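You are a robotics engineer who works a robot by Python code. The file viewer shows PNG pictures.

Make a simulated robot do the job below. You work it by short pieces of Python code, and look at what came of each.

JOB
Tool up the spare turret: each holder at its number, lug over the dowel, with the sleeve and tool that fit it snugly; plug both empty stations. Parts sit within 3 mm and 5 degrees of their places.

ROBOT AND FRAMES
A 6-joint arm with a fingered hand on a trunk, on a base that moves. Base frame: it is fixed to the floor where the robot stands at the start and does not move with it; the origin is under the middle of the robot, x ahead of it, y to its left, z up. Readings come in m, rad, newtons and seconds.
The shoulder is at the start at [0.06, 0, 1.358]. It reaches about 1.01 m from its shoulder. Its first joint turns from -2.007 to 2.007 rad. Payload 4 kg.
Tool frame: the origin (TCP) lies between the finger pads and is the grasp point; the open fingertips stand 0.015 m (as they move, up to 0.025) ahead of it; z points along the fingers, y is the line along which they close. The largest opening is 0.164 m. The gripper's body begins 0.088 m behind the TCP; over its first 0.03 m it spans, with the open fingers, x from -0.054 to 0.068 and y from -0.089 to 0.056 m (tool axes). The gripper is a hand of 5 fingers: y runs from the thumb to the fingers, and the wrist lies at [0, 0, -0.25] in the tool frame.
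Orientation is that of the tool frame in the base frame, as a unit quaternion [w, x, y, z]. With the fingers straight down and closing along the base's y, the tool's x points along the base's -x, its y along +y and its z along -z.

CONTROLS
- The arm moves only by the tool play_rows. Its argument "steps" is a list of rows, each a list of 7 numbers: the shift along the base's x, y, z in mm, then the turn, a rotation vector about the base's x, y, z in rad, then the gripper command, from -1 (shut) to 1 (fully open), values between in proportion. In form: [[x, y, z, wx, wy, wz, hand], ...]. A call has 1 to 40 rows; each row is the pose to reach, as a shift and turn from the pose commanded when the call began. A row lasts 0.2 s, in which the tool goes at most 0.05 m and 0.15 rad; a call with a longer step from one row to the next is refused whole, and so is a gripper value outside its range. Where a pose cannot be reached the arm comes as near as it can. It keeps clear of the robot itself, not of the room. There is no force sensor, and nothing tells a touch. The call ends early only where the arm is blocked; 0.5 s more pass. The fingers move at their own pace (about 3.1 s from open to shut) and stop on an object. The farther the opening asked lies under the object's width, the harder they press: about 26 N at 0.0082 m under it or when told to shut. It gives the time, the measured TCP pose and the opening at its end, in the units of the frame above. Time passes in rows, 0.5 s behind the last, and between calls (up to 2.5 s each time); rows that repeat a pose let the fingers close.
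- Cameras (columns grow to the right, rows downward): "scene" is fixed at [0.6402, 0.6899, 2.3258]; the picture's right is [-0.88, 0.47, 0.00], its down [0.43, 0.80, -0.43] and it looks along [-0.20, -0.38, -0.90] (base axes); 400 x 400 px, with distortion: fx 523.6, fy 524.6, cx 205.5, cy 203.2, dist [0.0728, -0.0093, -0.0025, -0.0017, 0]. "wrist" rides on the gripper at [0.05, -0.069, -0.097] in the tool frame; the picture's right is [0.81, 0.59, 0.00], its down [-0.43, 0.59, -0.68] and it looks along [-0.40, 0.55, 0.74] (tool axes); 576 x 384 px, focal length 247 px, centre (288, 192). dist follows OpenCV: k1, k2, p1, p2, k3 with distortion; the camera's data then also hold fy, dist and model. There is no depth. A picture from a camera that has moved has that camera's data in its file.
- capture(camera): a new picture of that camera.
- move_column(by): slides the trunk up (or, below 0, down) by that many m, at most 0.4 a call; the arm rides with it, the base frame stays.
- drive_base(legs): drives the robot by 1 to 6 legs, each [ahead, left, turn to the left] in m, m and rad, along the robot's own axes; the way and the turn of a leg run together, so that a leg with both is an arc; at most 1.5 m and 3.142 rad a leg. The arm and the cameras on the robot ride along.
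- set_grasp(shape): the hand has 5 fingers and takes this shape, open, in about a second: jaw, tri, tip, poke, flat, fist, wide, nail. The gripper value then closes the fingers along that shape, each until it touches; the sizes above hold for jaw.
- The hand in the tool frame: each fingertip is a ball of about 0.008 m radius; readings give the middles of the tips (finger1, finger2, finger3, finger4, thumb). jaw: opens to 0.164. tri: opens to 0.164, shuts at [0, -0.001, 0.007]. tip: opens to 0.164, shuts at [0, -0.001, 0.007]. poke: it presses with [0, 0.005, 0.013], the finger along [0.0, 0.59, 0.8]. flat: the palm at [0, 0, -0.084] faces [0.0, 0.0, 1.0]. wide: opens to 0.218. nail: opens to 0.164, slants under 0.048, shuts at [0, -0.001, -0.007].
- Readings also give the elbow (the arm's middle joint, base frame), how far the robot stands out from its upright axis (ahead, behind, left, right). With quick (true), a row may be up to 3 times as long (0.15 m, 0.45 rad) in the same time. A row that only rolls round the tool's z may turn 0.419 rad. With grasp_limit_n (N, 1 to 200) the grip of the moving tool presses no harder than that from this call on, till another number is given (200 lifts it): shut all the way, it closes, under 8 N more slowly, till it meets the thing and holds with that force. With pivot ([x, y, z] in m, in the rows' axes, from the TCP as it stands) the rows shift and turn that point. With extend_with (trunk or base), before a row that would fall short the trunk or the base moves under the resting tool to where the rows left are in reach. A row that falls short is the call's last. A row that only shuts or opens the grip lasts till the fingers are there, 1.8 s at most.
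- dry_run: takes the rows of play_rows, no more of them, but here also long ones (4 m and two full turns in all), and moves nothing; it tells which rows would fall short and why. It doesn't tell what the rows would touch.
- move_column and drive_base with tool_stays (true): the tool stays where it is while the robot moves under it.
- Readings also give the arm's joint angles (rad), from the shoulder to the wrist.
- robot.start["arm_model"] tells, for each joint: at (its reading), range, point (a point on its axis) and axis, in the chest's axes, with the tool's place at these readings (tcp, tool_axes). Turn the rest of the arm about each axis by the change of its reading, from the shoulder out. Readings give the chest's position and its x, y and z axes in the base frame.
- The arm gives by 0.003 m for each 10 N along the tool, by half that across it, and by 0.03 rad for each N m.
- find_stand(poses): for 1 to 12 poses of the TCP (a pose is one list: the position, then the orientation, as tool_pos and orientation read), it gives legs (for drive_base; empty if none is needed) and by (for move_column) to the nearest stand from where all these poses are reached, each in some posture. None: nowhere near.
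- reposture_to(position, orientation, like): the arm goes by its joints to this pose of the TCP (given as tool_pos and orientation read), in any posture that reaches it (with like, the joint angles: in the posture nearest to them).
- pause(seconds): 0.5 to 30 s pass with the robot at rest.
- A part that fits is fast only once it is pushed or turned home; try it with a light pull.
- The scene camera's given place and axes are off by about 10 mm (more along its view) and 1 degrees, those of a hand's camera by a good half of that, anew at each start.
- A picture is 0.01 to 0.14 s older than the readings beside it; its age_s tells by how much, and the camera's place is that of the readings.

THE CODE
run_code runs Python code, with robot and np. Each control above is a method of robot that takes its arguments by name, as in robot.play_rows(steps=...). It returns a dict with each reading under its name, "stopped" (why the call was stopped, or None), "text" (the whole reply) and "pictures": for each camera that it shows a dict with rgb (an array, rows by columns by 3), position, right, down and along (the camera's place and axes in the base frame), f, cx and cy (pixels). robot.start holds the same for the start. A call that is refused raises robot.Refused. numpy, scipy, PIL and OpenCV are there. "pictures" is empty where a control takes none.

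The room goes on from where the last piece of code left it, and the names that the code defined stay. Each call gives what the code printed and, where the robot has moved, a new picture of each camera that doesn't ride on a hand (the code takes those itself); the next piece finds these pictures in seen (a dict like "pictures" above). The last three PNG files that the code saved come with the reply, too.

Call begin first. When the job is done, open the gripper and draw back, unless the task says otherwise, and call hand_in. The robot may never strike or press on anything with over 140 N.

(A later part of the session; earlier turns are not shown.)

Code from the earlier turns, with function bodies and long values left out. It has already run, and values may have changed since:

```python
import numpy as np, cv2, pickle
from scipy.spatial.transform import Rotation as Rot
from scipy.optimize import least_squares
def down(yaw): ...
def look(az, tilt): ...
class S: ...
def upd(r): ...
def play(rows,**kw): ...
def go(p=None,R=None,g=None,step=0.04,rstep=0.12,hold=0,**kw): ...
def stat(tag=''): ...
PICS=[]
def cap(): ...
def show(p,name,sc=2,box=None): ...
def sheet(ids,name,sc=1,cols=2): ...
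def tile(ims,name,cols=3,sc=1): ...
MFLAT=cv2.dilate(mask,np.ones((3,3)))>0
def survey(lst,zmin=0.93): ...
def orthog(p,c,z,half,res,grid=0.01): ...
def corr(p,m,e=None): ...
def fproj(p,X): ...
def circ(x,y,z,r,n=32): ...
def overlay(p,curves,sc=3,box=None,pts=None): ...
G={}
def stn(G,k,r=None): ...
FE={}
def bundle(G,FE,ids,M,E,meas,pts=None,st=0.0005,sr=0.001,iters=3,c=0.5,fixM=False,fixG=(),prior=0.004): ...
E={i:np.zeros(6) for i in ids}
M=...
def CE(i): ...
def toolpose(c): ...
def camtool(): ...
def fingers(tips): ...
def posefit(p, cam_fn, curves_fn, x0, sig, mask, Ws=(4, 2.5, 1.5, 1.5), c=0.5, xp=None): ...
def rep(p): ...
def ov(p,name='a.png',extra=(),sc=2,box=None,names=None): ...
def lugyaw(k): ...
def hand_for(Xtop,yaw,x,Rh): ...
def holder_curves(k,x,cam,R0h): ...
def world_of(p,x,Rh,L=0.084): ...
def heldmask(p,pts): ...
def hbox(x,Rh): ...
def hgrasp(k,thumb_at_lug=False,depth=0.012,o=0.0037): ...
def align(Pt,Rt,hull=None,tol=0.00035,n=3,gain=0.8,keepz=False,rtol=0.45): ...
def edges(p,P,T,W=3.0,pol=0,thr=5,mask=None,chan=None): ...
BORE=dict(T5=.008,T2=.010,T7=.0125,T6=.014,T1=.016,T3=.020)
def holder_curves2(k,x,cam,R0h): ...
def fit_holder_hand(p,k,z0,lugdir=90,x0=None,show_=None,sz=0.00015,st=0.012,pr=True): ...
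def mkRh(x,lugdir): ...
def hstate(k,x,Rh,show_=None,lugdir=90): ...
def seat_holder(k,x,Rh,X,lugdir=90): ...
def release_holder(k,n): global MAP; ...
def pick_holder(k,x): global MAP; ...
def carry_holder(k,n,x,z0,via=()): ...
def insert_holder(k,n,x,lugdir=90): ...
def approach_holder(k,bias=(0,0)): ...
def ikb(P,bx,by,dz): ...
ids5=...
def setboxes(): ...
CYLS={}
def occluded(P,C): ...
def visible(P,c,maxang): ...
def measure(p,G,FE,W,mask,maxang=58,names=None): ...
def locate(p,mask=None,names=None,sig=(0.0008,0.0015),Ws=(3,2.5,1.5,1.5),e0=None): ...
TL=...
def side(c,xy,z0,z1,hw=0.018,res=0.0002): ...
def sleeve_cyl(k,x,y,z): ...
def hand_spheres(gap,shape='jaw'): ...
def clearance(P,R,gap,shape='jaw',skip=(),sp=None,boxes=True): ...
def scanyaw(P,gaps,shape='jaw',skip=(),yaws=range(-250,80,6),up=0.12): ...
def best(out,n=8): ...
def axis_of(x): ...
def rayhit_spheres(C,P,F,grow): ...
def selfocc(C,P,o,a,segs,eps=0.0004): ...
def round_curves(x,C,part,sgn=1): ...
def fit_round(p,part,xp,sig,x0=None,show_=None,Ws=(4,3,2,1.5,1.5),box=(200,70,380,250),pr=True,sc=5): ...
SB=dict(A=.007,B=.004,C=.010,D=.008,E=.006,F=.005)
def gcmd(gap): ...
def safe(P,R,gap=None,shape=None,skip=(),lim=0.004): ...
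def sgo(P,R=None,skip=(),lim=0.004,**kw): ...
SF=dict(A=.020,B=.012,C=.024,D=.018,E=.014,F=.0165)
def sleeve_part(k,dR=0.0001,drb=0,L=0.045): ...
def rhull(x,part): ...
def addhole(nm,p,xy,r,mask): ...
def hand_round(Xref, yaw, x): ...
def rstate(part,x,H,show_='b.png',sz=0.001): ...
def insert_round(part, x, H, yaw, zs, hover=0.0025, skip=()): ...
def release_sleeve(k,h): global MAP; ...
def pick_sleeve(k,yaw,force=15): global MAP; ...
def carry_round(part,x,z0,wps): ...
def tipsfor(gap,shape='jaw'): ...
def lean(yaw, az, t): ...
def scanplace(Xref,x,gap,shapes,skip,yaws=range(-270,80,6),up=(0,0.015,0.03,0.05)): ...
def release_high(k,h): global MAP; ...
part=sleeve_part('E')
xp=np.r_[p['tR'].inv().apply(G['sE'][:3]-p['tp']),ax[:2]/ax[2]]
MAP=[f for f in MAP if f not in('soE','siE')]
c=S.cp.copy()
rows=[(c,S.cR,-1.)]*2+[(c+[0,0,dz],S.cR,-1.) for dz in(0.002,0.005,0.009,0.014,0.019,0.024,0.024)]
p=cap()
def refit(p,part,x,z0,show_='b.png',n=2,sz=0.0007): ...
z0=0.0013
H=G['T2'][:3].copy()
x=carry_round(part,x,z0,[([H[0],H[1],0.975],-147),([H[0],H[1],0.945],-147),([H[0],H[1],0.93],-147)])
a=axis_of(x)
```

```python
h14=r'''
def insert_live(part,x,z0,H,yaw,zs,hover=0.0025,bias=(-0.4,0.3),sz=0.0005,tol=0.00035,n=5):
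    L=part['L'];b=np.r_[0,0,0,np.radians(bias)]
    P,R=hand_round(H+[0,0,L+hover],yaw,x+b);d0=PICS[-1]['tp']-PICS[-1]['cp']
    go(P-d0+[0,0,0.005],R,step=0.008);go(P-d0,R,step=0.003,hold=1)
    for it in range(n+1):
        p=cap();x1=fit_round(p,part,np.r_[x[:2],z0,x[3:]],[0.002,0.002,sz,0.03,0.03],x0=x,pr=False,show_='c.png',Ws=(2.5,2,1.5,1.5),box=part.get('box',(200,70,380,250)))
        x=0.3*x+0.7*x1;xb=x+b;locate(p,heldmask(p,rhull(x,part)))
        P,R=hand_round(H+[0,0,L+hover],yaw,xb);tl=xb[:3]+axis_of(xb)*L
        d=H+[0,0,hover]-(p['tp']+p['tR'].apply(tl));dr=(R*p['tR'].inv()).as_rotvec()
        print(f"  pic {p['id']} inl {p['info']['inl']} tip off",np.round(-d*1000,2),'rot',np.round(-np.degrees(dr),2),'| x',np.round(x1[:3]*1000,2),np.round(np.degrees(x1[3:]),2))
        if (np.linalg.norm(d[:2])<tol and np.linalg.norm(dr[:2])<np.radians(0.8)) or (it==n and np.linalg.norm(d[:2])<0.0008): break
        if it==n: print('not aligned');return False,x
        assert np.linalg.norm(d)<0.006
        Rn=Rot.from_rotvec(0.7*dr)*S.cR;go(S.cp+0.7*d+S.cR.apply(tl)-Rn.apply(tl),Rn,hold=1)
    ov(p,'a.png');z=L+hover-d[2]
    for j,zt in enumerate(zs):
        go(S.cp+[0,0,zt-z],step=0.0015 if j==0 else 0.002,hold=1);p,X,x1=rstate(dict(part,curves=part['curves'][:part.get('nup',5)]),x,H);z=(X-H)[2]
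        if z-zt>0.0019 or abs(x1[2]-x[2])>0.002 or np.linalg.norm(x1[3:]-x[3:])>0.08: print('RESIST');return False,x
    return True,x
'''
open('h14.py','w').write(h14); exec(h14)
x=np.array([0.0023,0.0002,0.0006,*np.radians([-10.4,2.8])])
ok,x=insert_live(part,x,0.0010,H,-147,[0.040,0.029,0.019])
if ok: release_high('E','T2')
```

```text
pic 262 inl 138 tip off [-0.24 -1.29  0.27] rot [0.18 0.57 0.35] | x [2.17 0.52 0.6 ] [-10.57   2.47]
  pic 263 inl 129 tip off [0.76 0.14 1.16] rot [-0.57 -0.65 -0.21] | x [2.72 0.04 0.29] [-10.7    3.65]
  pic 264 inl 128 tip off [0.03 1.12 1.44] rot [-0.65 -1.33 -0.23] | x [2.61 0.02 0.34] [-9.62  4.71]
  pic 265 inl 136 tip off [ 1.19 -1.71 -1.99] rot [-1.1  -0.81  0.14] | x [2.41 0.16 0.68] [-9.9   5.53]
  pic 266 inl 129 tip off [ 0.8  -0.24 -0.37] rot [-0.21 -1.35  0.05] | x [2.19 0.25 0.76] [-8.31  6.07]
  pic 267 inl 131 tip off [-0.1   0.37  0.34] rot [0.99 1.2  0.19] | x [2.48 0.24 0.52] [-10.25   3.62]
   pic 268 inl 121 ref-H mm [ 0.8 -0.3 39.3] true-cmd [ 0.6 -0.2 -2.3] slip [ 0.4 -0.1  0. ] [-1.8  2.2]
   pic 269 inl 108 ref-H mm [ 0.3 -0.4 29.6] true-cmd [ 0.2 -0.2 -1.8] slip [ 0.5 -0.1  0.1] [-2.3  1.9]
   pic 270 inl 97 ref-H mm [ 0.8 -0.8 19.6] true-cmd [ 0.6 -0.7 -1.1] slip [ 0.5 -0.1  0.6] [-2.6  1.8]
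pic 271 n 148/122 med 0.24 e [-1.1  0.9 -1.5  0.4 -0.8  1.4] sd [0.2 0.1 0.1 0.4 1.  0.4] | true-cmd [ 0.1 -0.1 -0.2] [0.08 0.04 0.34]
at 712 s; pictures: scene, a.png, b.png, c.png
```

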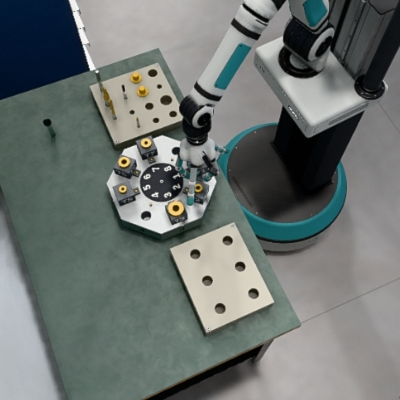

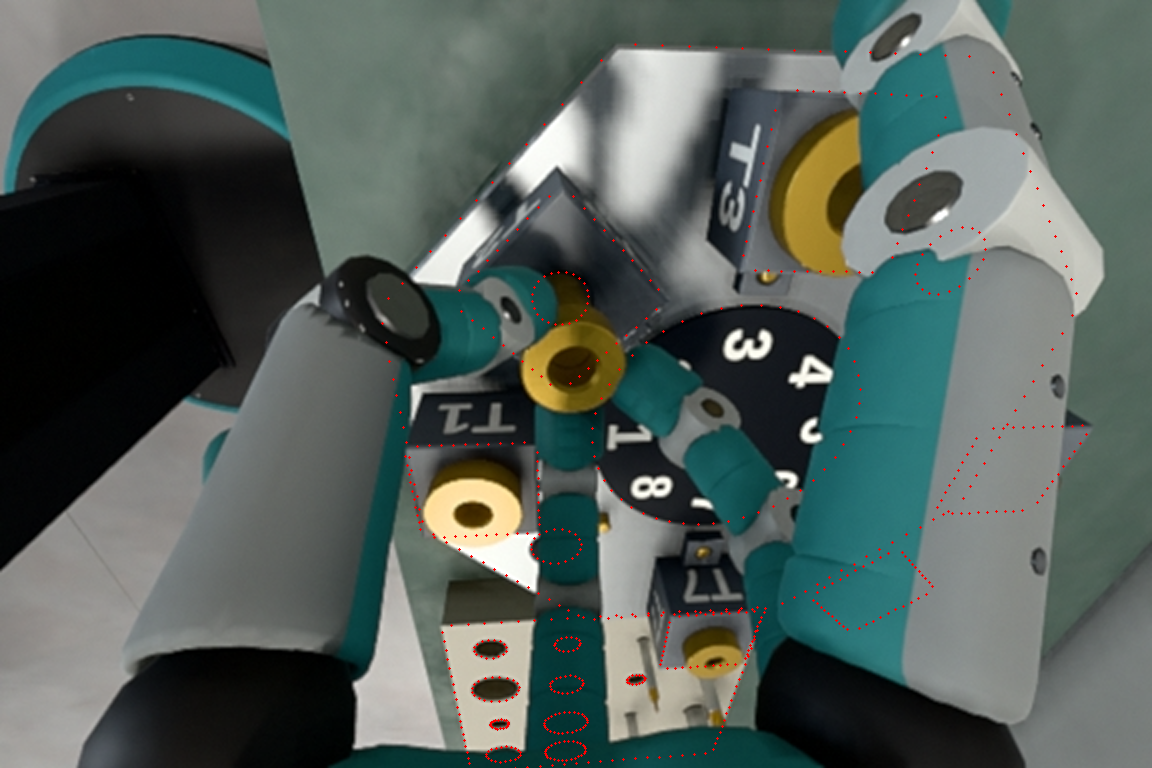

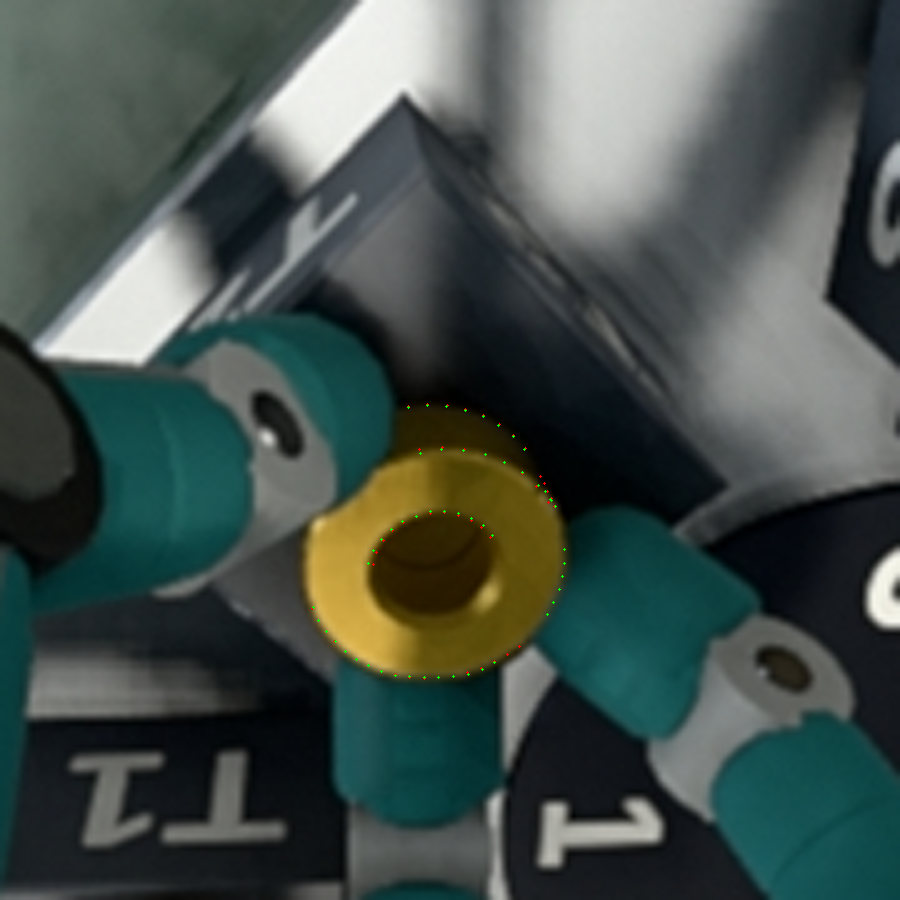

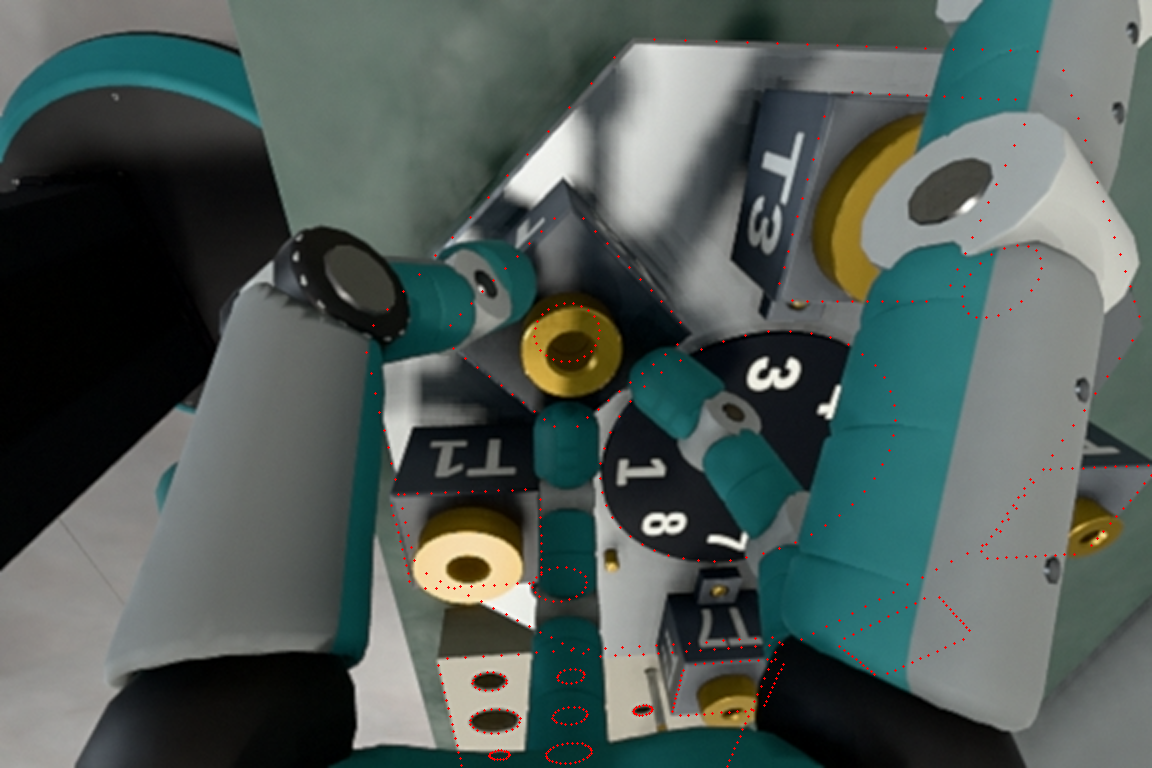

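```python
upd(robot.set_grasp(shape='flat'));S.g=1
lst=[]
for n,az in((2,-100),(1,-100),(7,-100),(6,-100),(5,-100),(3,-100),(3,0),(5,-10),(6,0),(7,10),(1,0),(2,0)):
    B=stn(G,n,0.12);lst.append(((B[0],B[1],0.878),az,18 if az<-50 else 2,0.185,70 if az<-50 else 62))
ids6=survey(lst,zmin=0.925);sheet(ids6,'a.png',1,3)
```

```text
[272, 273, 274, 275, 276, 277, 278, 279, 280, 281, 282, 283]
at 732 s; pictures: scene, a.png
```

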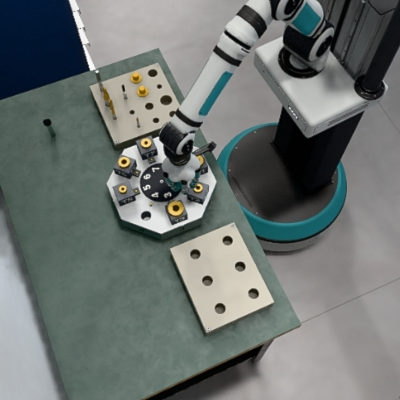

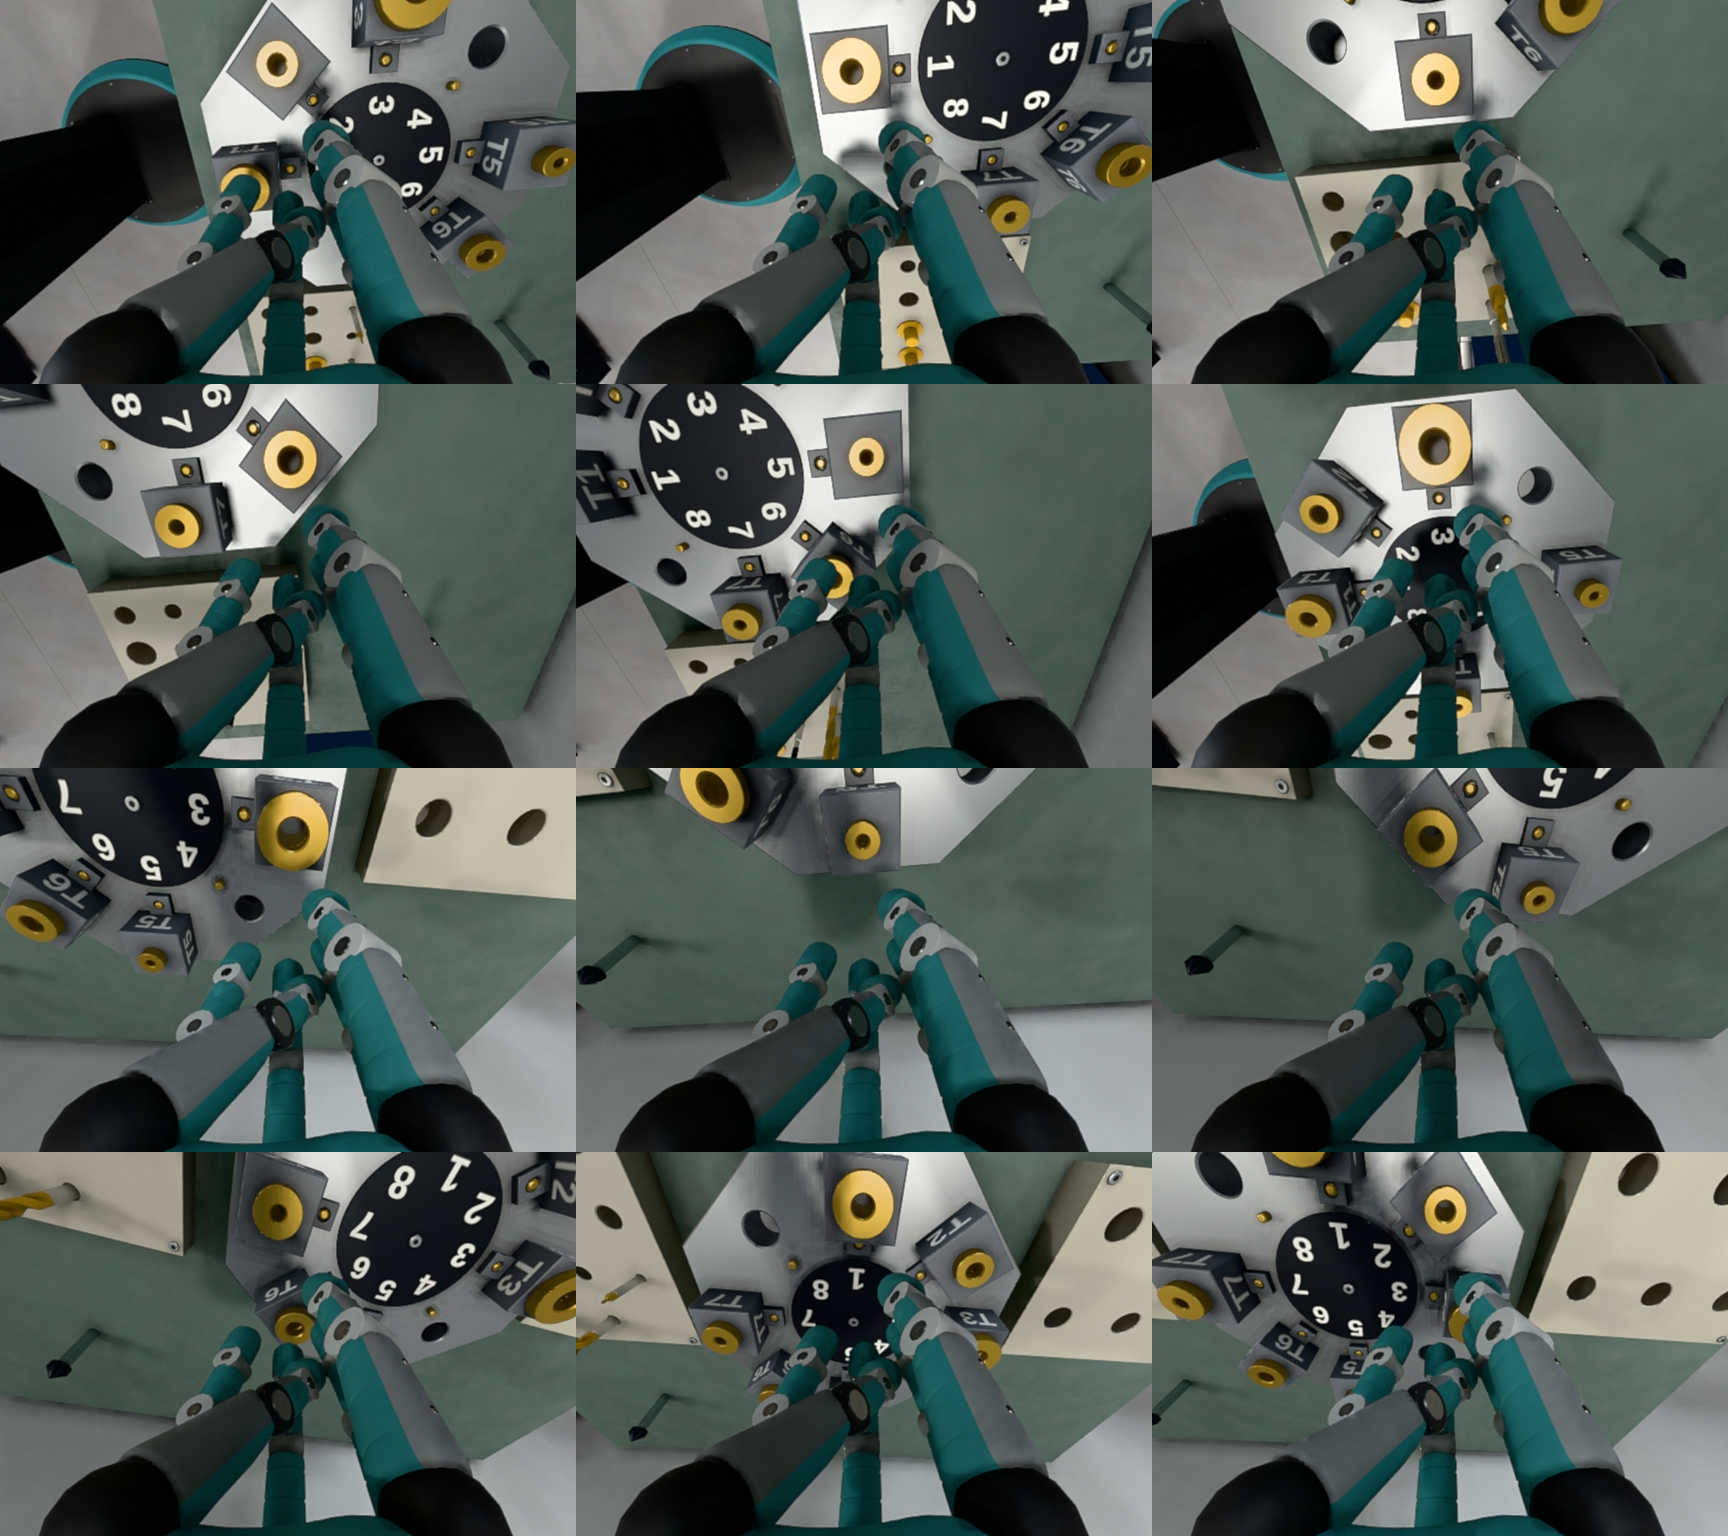

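```python
SH=dict(A='T1',B='T5',C='T3',D='T6',E='T2',F='T7')
for k in SH:
    G['s'+k][3]=SF[k]-0.0002;G['s'+k][4]=SB[k]+0.001
    MAP+=['so'+k,'si'+k]
for i in ids6: locate(PICS[i],MFLAT);E[i]=PICS[i]['e'].copy()
FEs={f:FE[f] for f in MAP};free=list(BORE)+['s'+k for k in SH]
for W,c in((2.5,0.6),(2,0.5),(1.5,0.4)):
    meas={i:measure(corr(PICS[i],M,E[i]),G,FEs,W,MFLAT,52) for i in ids6}
    _,allr,sd=bundle(G,FEs,ids6,M.copy(),E,meas,c=c,fixM=True,fixG=[k for k in G if k not in free],st=0.0008,sr=0.0012,prior=0.0005)
for k,h in SH.items(): print(h,k,G['s'+k],'vs holder mm',np.round((G['s'+k][:3]-G[h][:3])*1000,2),'flange dia %.1f mouth dia %.1f'%tuple(G['s'+k][3:]*2000),'holder',np.round((G[h][:3]-stn(G,int(h[1])))*1000,1),np.round((np.degrees(G[h][3])-lugyaw(int(h[1]))+180)%360-180,1))
setboxes()
for k in SH: CYLS['s'+k]=[sleeve_cyl(k,*G['s'+k][:3])[0]]
vv=dict(B=276,F=274,E=272,A=273,D=275,C=277)
tile([orthog(CE(i),G['s'+k][:2],G['s'+k][2],0.015,0.0001,0.005) for k,i in vv.items()],'a.png',6)
```

```text
T1 A [ 0.2695 -0.0397  0.8788  0.0197  0.0081] vs holder mm [-0.33  0.04 12.82] flange dia 39.5 mouth dia 16.2 holder [-0.1  0.4 42.7] 0.1
T5 B [ 0.5194 -0.0606  0.8778  0.0118  0.0048] vs holder mm [ 0.56 -0.15 12.41] flange dia 23.7 mouth dia 9.6 holder [ 0.2 -0.  42.1] 0.0
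T3 C [0.4052 0.075  0.878  0.0239 0.0112] vs holder mm [ 0.47  0.06 12.9 ] flange dia 47.8 mouth dia 22.4 holder [ 0.4  0.9 41.9] -0.8
T6 D [ 0.4756 -0.1457  0.8777  0.0179  0.0091] vs holder mm [ 0.26  0.11 12.4 ] flange dia 35.8 mouth dia 18.2 holder [ 0.3 -0.5 42.1] -0.6
T2 E [0.3129 0.0461 0.8788 0.0137 0.0071] vs holder mm [ 0.1   0.62 12.67] flange dia 27.4 mouth dia 14.2 holder [-0.6  0.7 42.9] -0.2
T7 F [ 0.3836 -0.1756  0.8782  0.0163  0.006 ] vs holder mm [-0.46 -0.21 12.59] flange dia 32.6 mouth dia 12.0 holder [-0.1 -0.8 42.4] -0.6
at 732 s; pictures: a.png
```

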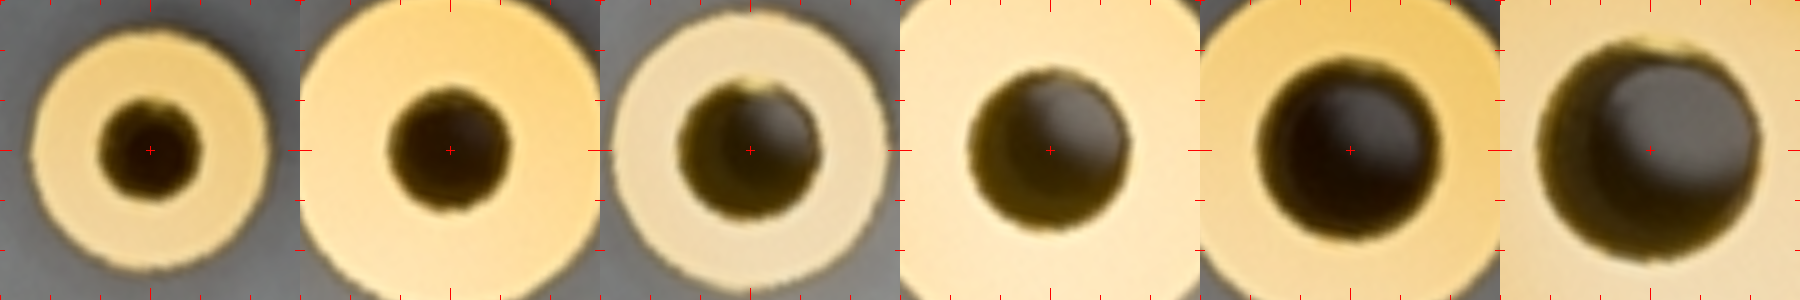

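```python
go([0.33,-0.2,0.97],look(-40,10))
ids7=survey([((0.3558,-0.3616,0.79),-40,12,0.225,70),((0.3558,-0.3616,0.79),-100,28,0.245,70),((0.3558,-0.3616,0.79),20,10,0.225,70),((0.385,-0.42,0.82),-150,-15,0.23,80),((0.39,-0.36,0.82),-200,-15,0.23,80),((0.39,-0.45,0.82),-215,-15,0.23,80)],zmin=0.915)
for i in ids7: locate(PICS[i],MFLAT);rep(PICS[i]);E[i]=PICS[i]['e'].copy()
sheet(ids7,'a.png',1,3)
def bright(im): return (255*(im/255.)**0.5).astype(np.uint8)
tile([bright(orthog(CE(i),G['sh3'][:2],0.7904,0.015,0.0001,0.005)) for i in ids7[:3]],'b.png',3)
for i in ids7[:3]: print(CE(i)['position'],G['sh3'])
```

```text
too low [ 0.3918 -0.3918  0.9023]
too low [ 0.3419 -0.4406  0.9046]
too low [ 0.3962 -0.3469  0.9039]
skip (0.39, -0.45, 0.82) -215 (array([0.56, 0.99, 0.  , 0.98, 0.01, 1.42, 2.56]), np.float64(-0.01), np.float64(0.0))
[284, 285]
pic 284 n 189/162 med 0.29 e [ 0.8  0.9  1.1  0.3 -1.   0.7] sd [0.2 0.3 0.2 0.9 0.9 0.7] | true-cmd [ 1.1  0.4 -2. ] [0.03 0.02 0.13]
pic 285 n 267/204 med 0.30 e [-0.8  1.  -0.1 -0.4  1.3  2.5] sd [0.2 0.2 0.2 0.6 0.7 0.5] | true-cmd [ 2.2  0.  -2.2] [-0.15  0.02  0.33]
[ 0.4975 -0.3579  1.0121] [ 0.3558 -0.3616  0.0083]
[ 0.5113 -0.405   1.0121] [ 0.3558 -0.3616  0.0083]
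at 741 s; pictures: scene, a.png, b.png
```

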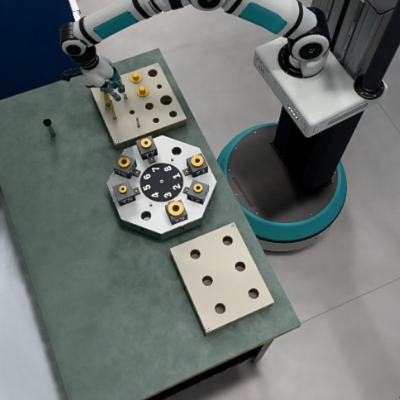

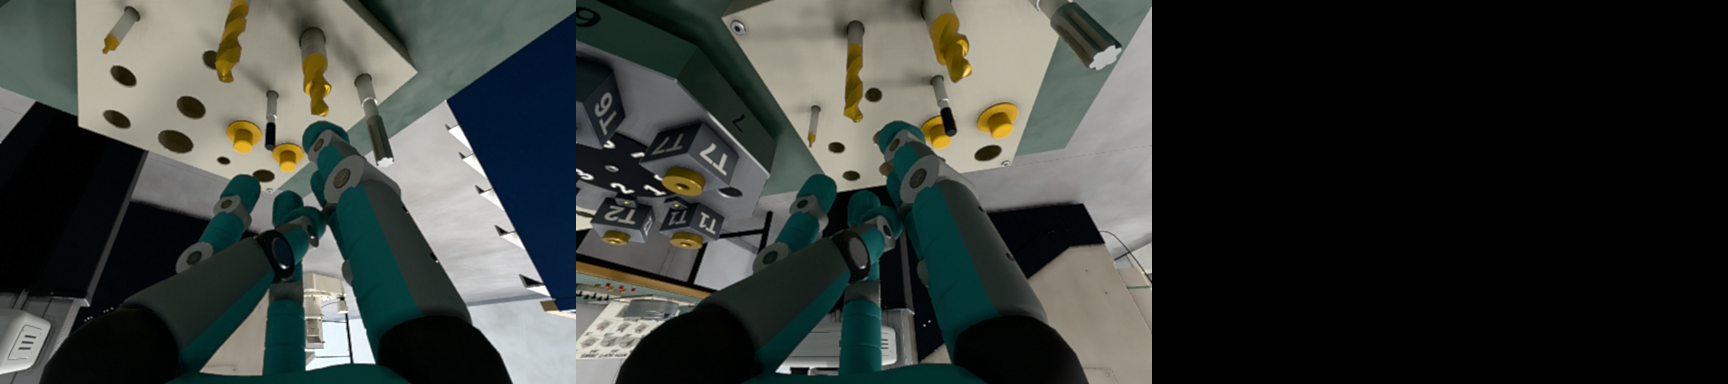

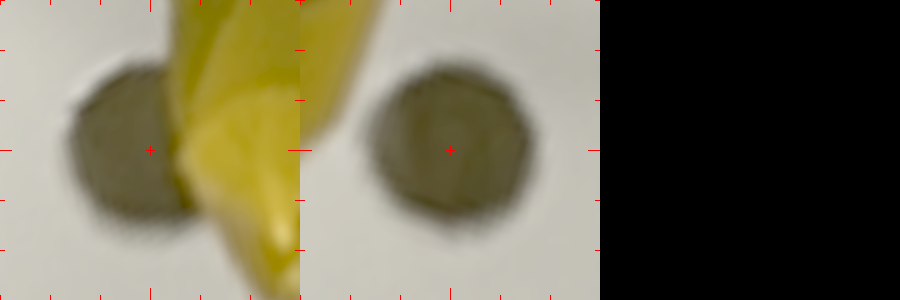

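```python
go([0.39,-0.40,0.96],look(-130,0))
ids8=survey([((0.3558,-0.3616,0.79),-110,2,0.232,55),((0.3558,-0.3616,0.79),-40,2,0.232,55),((0.3558,-0.3616,0.79),20,2,0.232,55)],zmin=0.915)
for i in ids8: locate(PICS[i],MFLAT);rep(PICS[i]);E[i]=PICS[i]['e'].copy()
ims=[]
for i in ids8:
    c=CE(i);im=bright(orthog(c,G['sh3'][:2],0.7904,0.015,0.0001,0.005));ims.append(im.copy())
    for zb,col in((0.750,(255,0,0)),(0.755,(0,255,0)),(0.760,(0,0,255))):
        for Q in circ(*G['sh3'][:2],zb,0.0083,40)[0]:
            w=c['position']+(Q-c['position'])*(0.7904-c['position'][2])/(zb-c['position'][2])
            cv2.circle(im,(int(150-(w[1]-G['sh3'][1])/1e-4),int(150-(w[0]-G['sh3'][0])/1e-4)),1,col,-1)
    ims.append(im)
tile(ims,'b.png',6);sheet(ids8,'a.png',1,3)
```

```text
[286, 287, 288]
pic 286 n 149/130 med 0.24 e [ 0.4  0.1  0.8  0.6 -2.  -0.1] sd [0.3 0.3 0.2 1.  1.  0.7] | true-cmd [ 0.3 -0.2 -1. ] [0.16 0.05 0.22]
pic 287 n 100/78 med 0.20 e [-0.2 -0.4  0.1 -1.3 -0.7  0.4] sd [0.3 0.3 0.1 0.9 1.  0.4] | true-cmd [-0.3 -0.3 -1.8] [0.01 0.04 0.43]
pic 288 n 183/145 med 0.25 e [ 0.1  0.4 -0.7 -1.5  0.8 -1.4] sd [0.2 0.1 0.1 0.4 0.8 0.5] | true-cmd [-0.1  0.  -2.1] [-0.07  0.3   0.15]
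at 750 s; pictures: scene, b.png, a.png
```

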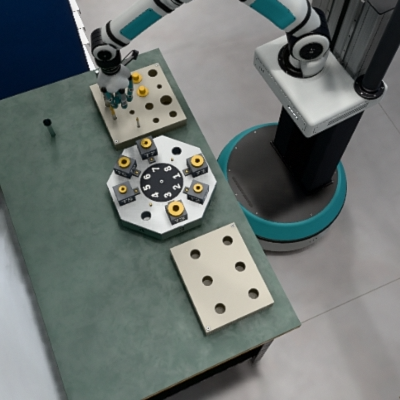

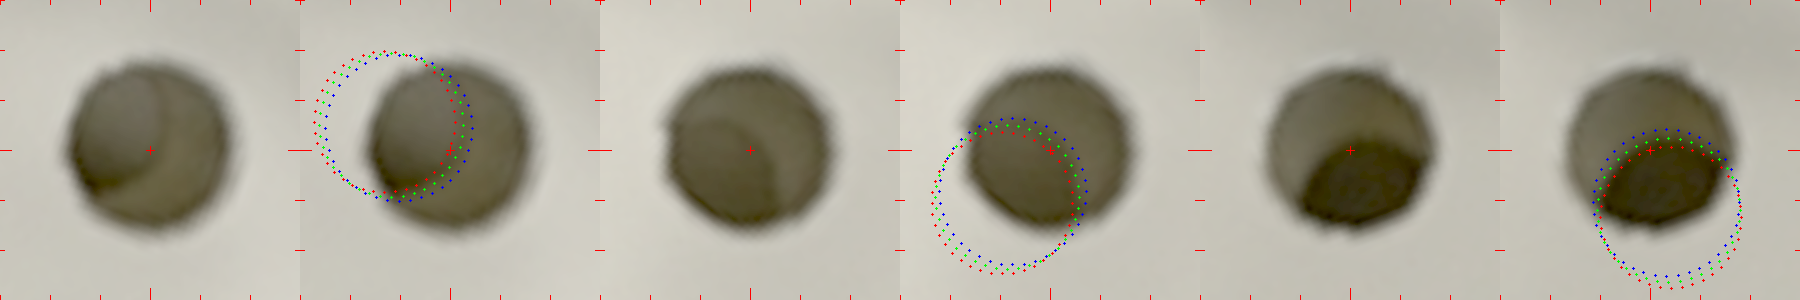

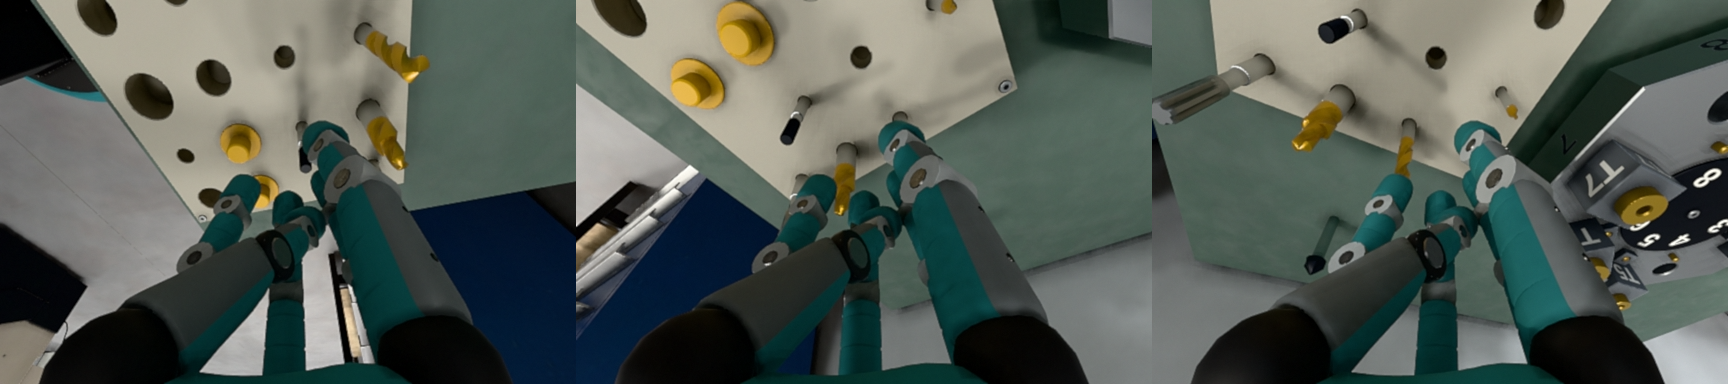

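```python
ZS=0.8245
PROF=dict(ream=[(.0070,-.0685,-.0235),(.0053,-.0235,0),(.00675,0,.0695)],big=[(.0057,-.056,-.031),(.0098,-.031,0),(.0097,0,.0695)],drill=[(.0058,-.068,0),(.00585,0,.0695)],
  tap=[(.0044,-.0375,-.009),(.0038,-.009,0),(.00485,0,.0695)],cen=[(.0015,-.023,-.015),(.0038,-.012,0),(.0038,0,.0695)],cs=[(.0115,-.018,-.006),(.0078,0,.0695)])
def toolcurves(k,smax=0.031):
    pf=PROF[k];cv=[('l',pf[-1][0],0.004,smax,int(smax/0.0025),1.)]
    if k=='ream': cv+=[('l',.0070,-.064,-.027,12,0.7),('l',.0053,-.018,-.006,4,0.5)]
    if k=='tap': cv+=[('l',.0044,-.034,-.012,10,1.)]
    if k=='cen': cv+=[('l',.0038,-.010,-.001,5,1.),('l',.0015,-.021,-.017,3,0.5)]
    if k=='drill': cv+=[('l',.0056,-.064,-.002,22,0.3)]
    if k=='big': cv+=[('l',.0095,-.027,-.002,10,0.5),('l',.0054,-.052,-.038,6,0.3)]
    return cv
allp=[1,2,3,4,5,7,8,23,24,25,26,27,28]+ids5+ids7+ids8
TW={}
for k in TL:
    zs=ZS if k!='cs' else 0.7503+0.0695
    x=np.array([*TL[k],zs,0,0,0.]);part=dict(curves=toolcurves(k,0.028 if k!='cs' else 0.064))
    if k=='cs': part['curves']=[('l',.0078,0.012,0.064,20,1.)]
    own=CYLS.pop(k)
    def crv(x,c):
        pt=dict(curves=[(c_[0],c_[1]+x[5],*c_[2:]) for c_ in part['curves']]);cs=round_curves(x[:5],c['position'],pt,-1)
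        return np.vstack([a[0] for a in cs]),np.vstack([a[1] for a in cs]),np.concatenate([np.full(len(a[0]),a[3]) for a in cs])
    for W in(3,2,1.5):
        ms=[]
        for i in allp:
            c=CE(i);P,T,w=crv(x,c);d=P.mean(0)-c['position'];ang=np.degrees(np.arccos(-d[2]/np.linalg.norm(d)))
            if ang<20 or np.linalg.norm(d)>0.42 or d@c['along']<0.05: continue
            ok,o,n,b=edges(c,P,T,W,0,3,MFLAT);ok&=~occluded(P,c['position'])
            if ok.sum()>5: ms.append((c,ok,o[ok],n[ok],np.sqrt(w[ok]*np.minimum(b[ok]/12,1))))
        def f(v):
            xx=np.r_[v[:2],zs,v[2:]];return np.concatenate([((fproj(c,crv(xx,c)[0][ok])-o)*n).sum(1)*w for c,ok,o,n,w in ms])
        s=least_squares(f,x[[0,1,3,4,5]],loss='cauchy',f_scale=0.4,x_scale=[1e-3,1e-3,1e-2,1e-2,1e-3]);x=np.r_[s.x[:2],zs,s.x[2:]]
    TW[k]=x;print(k,len(ms),x[:3],'tilt',np.round(np.degrees(x[3:5]),2),'shank dia %.2f'%((PROF[k][-1][0]+x[5])*2000),'med %.2f'%np.median(abs(s.fun)))
    TL[k]=tuple(x[:2]);CYLS[k]=[(*TL[k],r+0.0003,zs-s1,zs-s0+(0.005 if j==0 else 0)) for j,(r,s0,s1) in enumerate(PROF[k])]
def scangrasp(k,shapes,dz=0.006,yaws=range(-270,66,6)):
    gap=2*PROF[k][-1][0];top=max(r for r,_,_ in PROF[k])*2;P=TW[k][:3]+[0,0,0.007-dz]
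    sp=hand_spheres(top+0.012,shapes[0]);sp2=np.vstack([hand_spheres(gap,s) for s in shapes]);out=[]
    for y in yaws:
        c=min([clearance(P+[0,0,h],down(y),0,skip=(k,),sp=s_) for h in np.arange(0,0.1,0.012) for s_ in(sp,sp2)],key=lambda t:t[0]);out.append((y,round(float(c[0])*1000,1),c[1]))
    return out
for k in('cen','tap','drill','big','ream'): print(k,best(scangrasp(k,('tri','tri2')),7))
```

```text
ream 16 [ 0.4096 -0.4944  0.8245] tilt [ 0.21 -0.37] shank dia 13.72 med 0.23
big 16 [ 0.4149 -0.4304  0.8245] tilt [ 0.04 -0.21] shank dia 19.86 med 0.25
drill 17 [ 0.4199 -0.3666  0.8245] tilt [0.08 0.12] shank dia 11.83 med 0.19
tap 10 [ 0.3509 -0.4253  0.8245] tilt [-0.08  0.06] shank dia 9.94 med 0.15
cen 14 [ 0.3612 -0.2976  0.8245] tilt [ 0.07 -0.05] shank dia 7.77 med 0.19
cs 7 [ 0.6321 -0.4315  0.8198] tilt [ 0.19 -0.25] shank dia 15.83 med 0.29
cen [(-204, 18.1, 'stray'), (-198, 18.1, 'stray'), (-192, 18.1, 'stray'), (-186, 18.1, 'stray'), (-180, 18.1, 'stray'), (-174, 18.1, 'stray'), (-168, 18.1, 'stray')]
tap [(-96, 17.3, 'big'), (-90, 14.9, 'big'), (-228, 13.1, 'big'), (-12, 13.1, 'big'), (-102, 11.9, 'cen'), (-84, 10.2, 'big'), (-174, 10.0, 'drill')]
drill [(-258, 18.1, 'stray'), (-42, 18.1, 'stray'), (-186, 17.1, 'big'), (-264, 16.2, 'big'), (-48, 16.2, 'big'), (-252, 14.7, 'big'), (-180, 14.7, 'big')]
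big [(-204, 2.9, 'ream'), (-132, 2.9, 'ream'), (12, 1.5, 'ream'), (-54, 1.3, 'drill'), (18, 1.3, 'drill'), (-60, 1.0, 'ream'), (-198, -0.1, 'drill')]
ream [(-144, 18.1, 'stray'), (-6, 17.4, 'big'), (-150, 16.1, 'big'), (0, 14.5, 'big'), (-138, 12.9, 'big'), (-12, 12.4, 'big'), (60, 12.4, 'big')]
at 750 s; pictures: none, as the robot has not moved
```

```python
RS=dict(ream=.00686,big=.0099,drill=.0059,tap=.00495,cen=.0039,cs=.0079)
for k in RS: PROF[k][-1]=(RS[k],0,0.0695)
RINGS=dict(tap=[(.0044,-.0372,100,260,1.),(.0044,-.009,-60,60,1.)],cen=[(.0039,-.005,-60,60,1.)],drill=[(.0059,0,-60,60,1.)],big=[(.0099,0,-60,60,1.)],ream=[(.0068,-.0685,110,250,0.7),(.0069,-.0235,-60,60,0.5),(.0066,0.0,-60,60,0.5)],cs=[])
def tool_part(k,L=0.0695,rings=None):
    r=RS[k];cv=toolcurves(k,0.066);up=[('c',a,s,a0,a1,9,w,0) for a,s,a0,a1,w in (RINGS[k] if rings is None else rings)]
    upper=cv[1:]+up+[('l',r,0.002,0.016,6,1.)]
    return dict(L=L,segs=PROF[k],curves=upper+[('l',r,0.018,L-0.003,20,1.),('c',r,L-0.0006,-60,60,11,1.,0)],nup=len(upper),box=(215,95,360,375))
def approach_tool(k,yaw,dz=0.006,shape='tri'):
    top=max(r for r,_,_ in PROF[k])*2;P=TW[k][:3]+[0,0,0.007-dz];R=down(yaw);zt=max(c[4] for c in CYLS[k])
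    sgo([P[0],P[1],max(S.cp[2],0.96)],R,g=gcmd(top+0.013))
    h=zt+0.02-P[2];sgo(P+[0,0,h],R,step=0.02,hold=1);p=align(P+[0,0,h],R,tol=0.0008,n=2)
    sgo(S.cp+[0,0,P[2]-p['tp'][2]],skip=(k,),step=0.007,hold=1);p=align(P,R,n=2,tol=0.0006,rtol=0.35);ov(p);stat()
    ax=p['tR'].inv().apply(axis_of(TW[k])*[1,1,-1]);xp=np.r_[p['tR'].inv().apply(TW[k][:3]-p['tp']),ax[:2]/ax[2]];print('pre-grasp',xp[:3]*1000,np.degrees(xp[3:]))
    return p,xp
def calib_rings(p,k,xp):
    ct=camtool();ct['rgb']=p['rgb'];F=fingers(p['tips']);out=[]
    for a,s,a0,a1,w in RINGS[k]:
        def cur(v,c):
            P,T,_,_=round_curves(xp,ct['position'],dict(curves=[('c',a,v[0],a0,a1,9,w,0)]))[0];return [(P,T,0,~rayhit_spheres(ct['position'],P,F,0.0005),None,1.)]
        v,info=posefit(p,lambda v:ct,cur,[s],[0.003],None,Ws=(5,3,2,1.5));print('ring',s,'->',np.round(v,5),None if info is None else (info['n'],info['inl']))
        out.append((a,v[0],a0,a1,w))
    RINGS[k]=out
def showround(p,part,x,name,sc=4):
    ct=camtool();ct['rgb']=p['rgb'];show(overlay(ct,[c[0] for c in round_curves(x,ct['position'],part)],sc,part['box']),name,1)
go([S.cp[0],S.cp[1],0.98],down(-60));upd(robot.set_grasp(shape='tri'));S.g=1
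k='tap';p,xp=approach_tool(k,-96);calib_rings(p,k,xp);part=tool_part(k);showround(p,part,xp,'b.png')
```

```text
pic 289 inl 67 off mm [-0.86 -0.53 -2.43] deg [0.21 0.19 0.08]
  pic 290 inl 65 off mm [ 0.78 -0.25 -0.15] deg [0.23 0.16 0.15]
  pic 291 inl 66 off mm [0.19 0.62 0.4 ] deg [-0.41  0.07  0.14]
  pic 292 inl 56 off mm [ 0.3   0.37 -0.41] deg [-0.45  0.03  0.07]
  pic 293 inl 55 off mm [-0.35 -0.55 -0.3 ] deg [ 0.04 -0.17  0.04]
  pic 294 inl 54 off mm [-0.23 -0.3  -0.34] deg [ 0.05 -0.16  0.05]
 pos [ 0.3517 -0.4252  0.8255] err mm [ 0.7 -0.6 -2.2] rot err deg [0.01 0.01 0.43] gap 0.0228 j [0.562, 0.822, 0.0, 1.614, 0.005, 0.703, -0.461] t 759.4
pre-grasp [0.322  0.2001 0.6644] [-0.0225 -0.2415]
ring -0.0372 -> [-0.0379] (9, 7)
ring -0.009 -> [-0.0109] (9, 9)
at 759 s; pictures: scene, a.png, b.png
```

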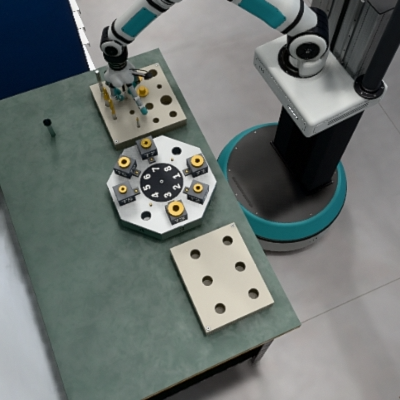

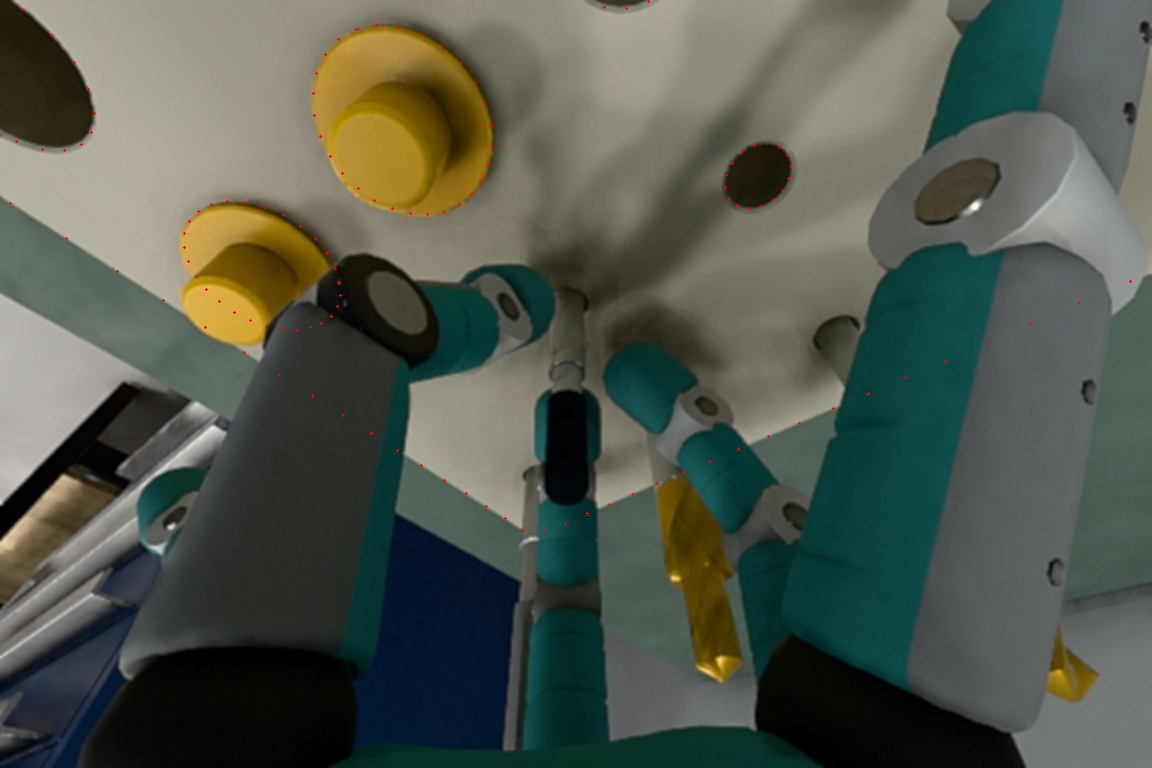

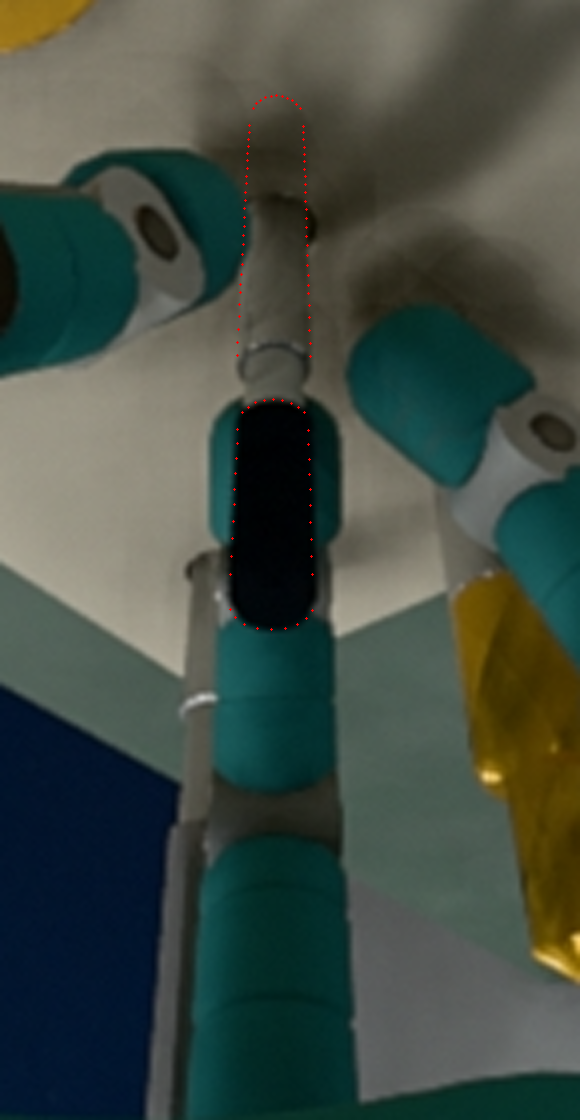

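```python
def fit_tool(p,part,x,z0,upper=False,sz=0.0004,show_='b.png',st=0.06,Ws=(4,3,2,1.5,1.5),pr=True):
    pt=dict(part,curves=part['curves'][:part['nup']]) if upper else part
    return fit_round(p,pt,np.r_[x[:2],z0,x[3:]],[0.003,0.003,sz,st,st],x0=x,show_=show_,box=part['box'],sc=4,Ws=Ws,pr=pr)
def grip_tool(k,part,xp,force=15):
    own=CYLS.pop(k)
    go(g=-1,hold=2,grasp_limit_n=force);stat();print(S.r['fingertips'])
    p=cap();locate(p,heldmask(p,rhull(xp,part)));rep(p);z0=p['tp'][2]-TW[k][2];print('z0',z0)
    x=fit_tool(p,part,xp,z0,True,show_='a.png')
    go(S.cp+[0,0,0.01],step=0.003);go(S.cp+[0,0,0.04],step=0.006,hold=1);stat()
    p=cap();x=fit_tool(p,part,x,z0,True,show_=None);x=fit_tool(p,part,x,z0,False,show_='b.png')
    return x,z0
x,z0=grip_tool(k,part,xp)
sgo([S.cp[0],S.cp[1],0.99],step=0.012,hold=1);p=cap();x=fit_tool(p,part,x,z0,True,show_=None);x=fit_tool(p,part,x,z0,show_='c.png')
```

```text
pos [ 0.3517 -0.4251  0.8258] err mm [ 0.7 -0.5 -1.9] rot err deg [0.1  0.08 0.43] gap 0.0055 j [0.562, 0.82, 0.0, 1.614, 0.005, 0.703, -0.461] t 761.3
[[0.1003, -0.0335, 0.0001], [0.0062, 0.0079, 0.0053], [-0.0058, 0.0079, 0.007], [-0.0985, -0.0322, 0.0005], [-0.0007, -0.0111, 0.0058]]
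pic 295 n 70/60 med 0.21 e [-0.4 -1.1 -0.9 -0.9 -0.  -1.4] sd [0.2 0.1 0.1 1.  0.9 0.7] | true-cmd [-0.3 -0.9 -2.3] [0.09 0.02 0.31]
z0 0.0009705684648686486
  in hand ref [0.22 0.03 0.63] tilt [ 2.66 -3.79] tip [ 3.43 -4.56 69.9 ] n 28 26 med 0.22 sd [0.2  0.25 0.37] [0.8  0.99]
 pos [ 0.3519 -0.4257  0.8766] err mm [ 0.9 -1.1 -1.1] rot err deg [0.01 0.01 0.43] gap 0.0054 j [0.56, 0.728, 0.0, 1.628, 0.003, 0.782, -0.459] t 764.2
  in hand ref [0.37 0.15 0.84] tilt [ 1.11 -3.93] tip [ 1.71 -4.6  70.17] n 27 26 med 0.16 sd [0.2  0.25 0.37] [0.76 0.97]
  in hand ref [ 0.43 -0.02  1.47] tilt [ 3.   -6.23] tip [ 4.05 -7.52 70.47] n 70 52 med 0.31 sd [0.18 0.22 0.27] [0.13 0.16]
  in hand ref [0.43 0.18 0.91] tilt [ 1.16 -4.09] tip [ 1.83 -4.77 70.22] n 27 26 med 0.15 sd [0.2  0.25 0.37] [0.74 0.95]
  in hand ref [0.23 0.55 0.11] tilt [-1.47 -0.81] tip [-1.55 -0.43 69.58] n 70 63 med 0.15 sd [0.18 0.23 0.29] [0.11 0.13]
at 767 s; pictures: scene, a.png, b.png, c.png
```

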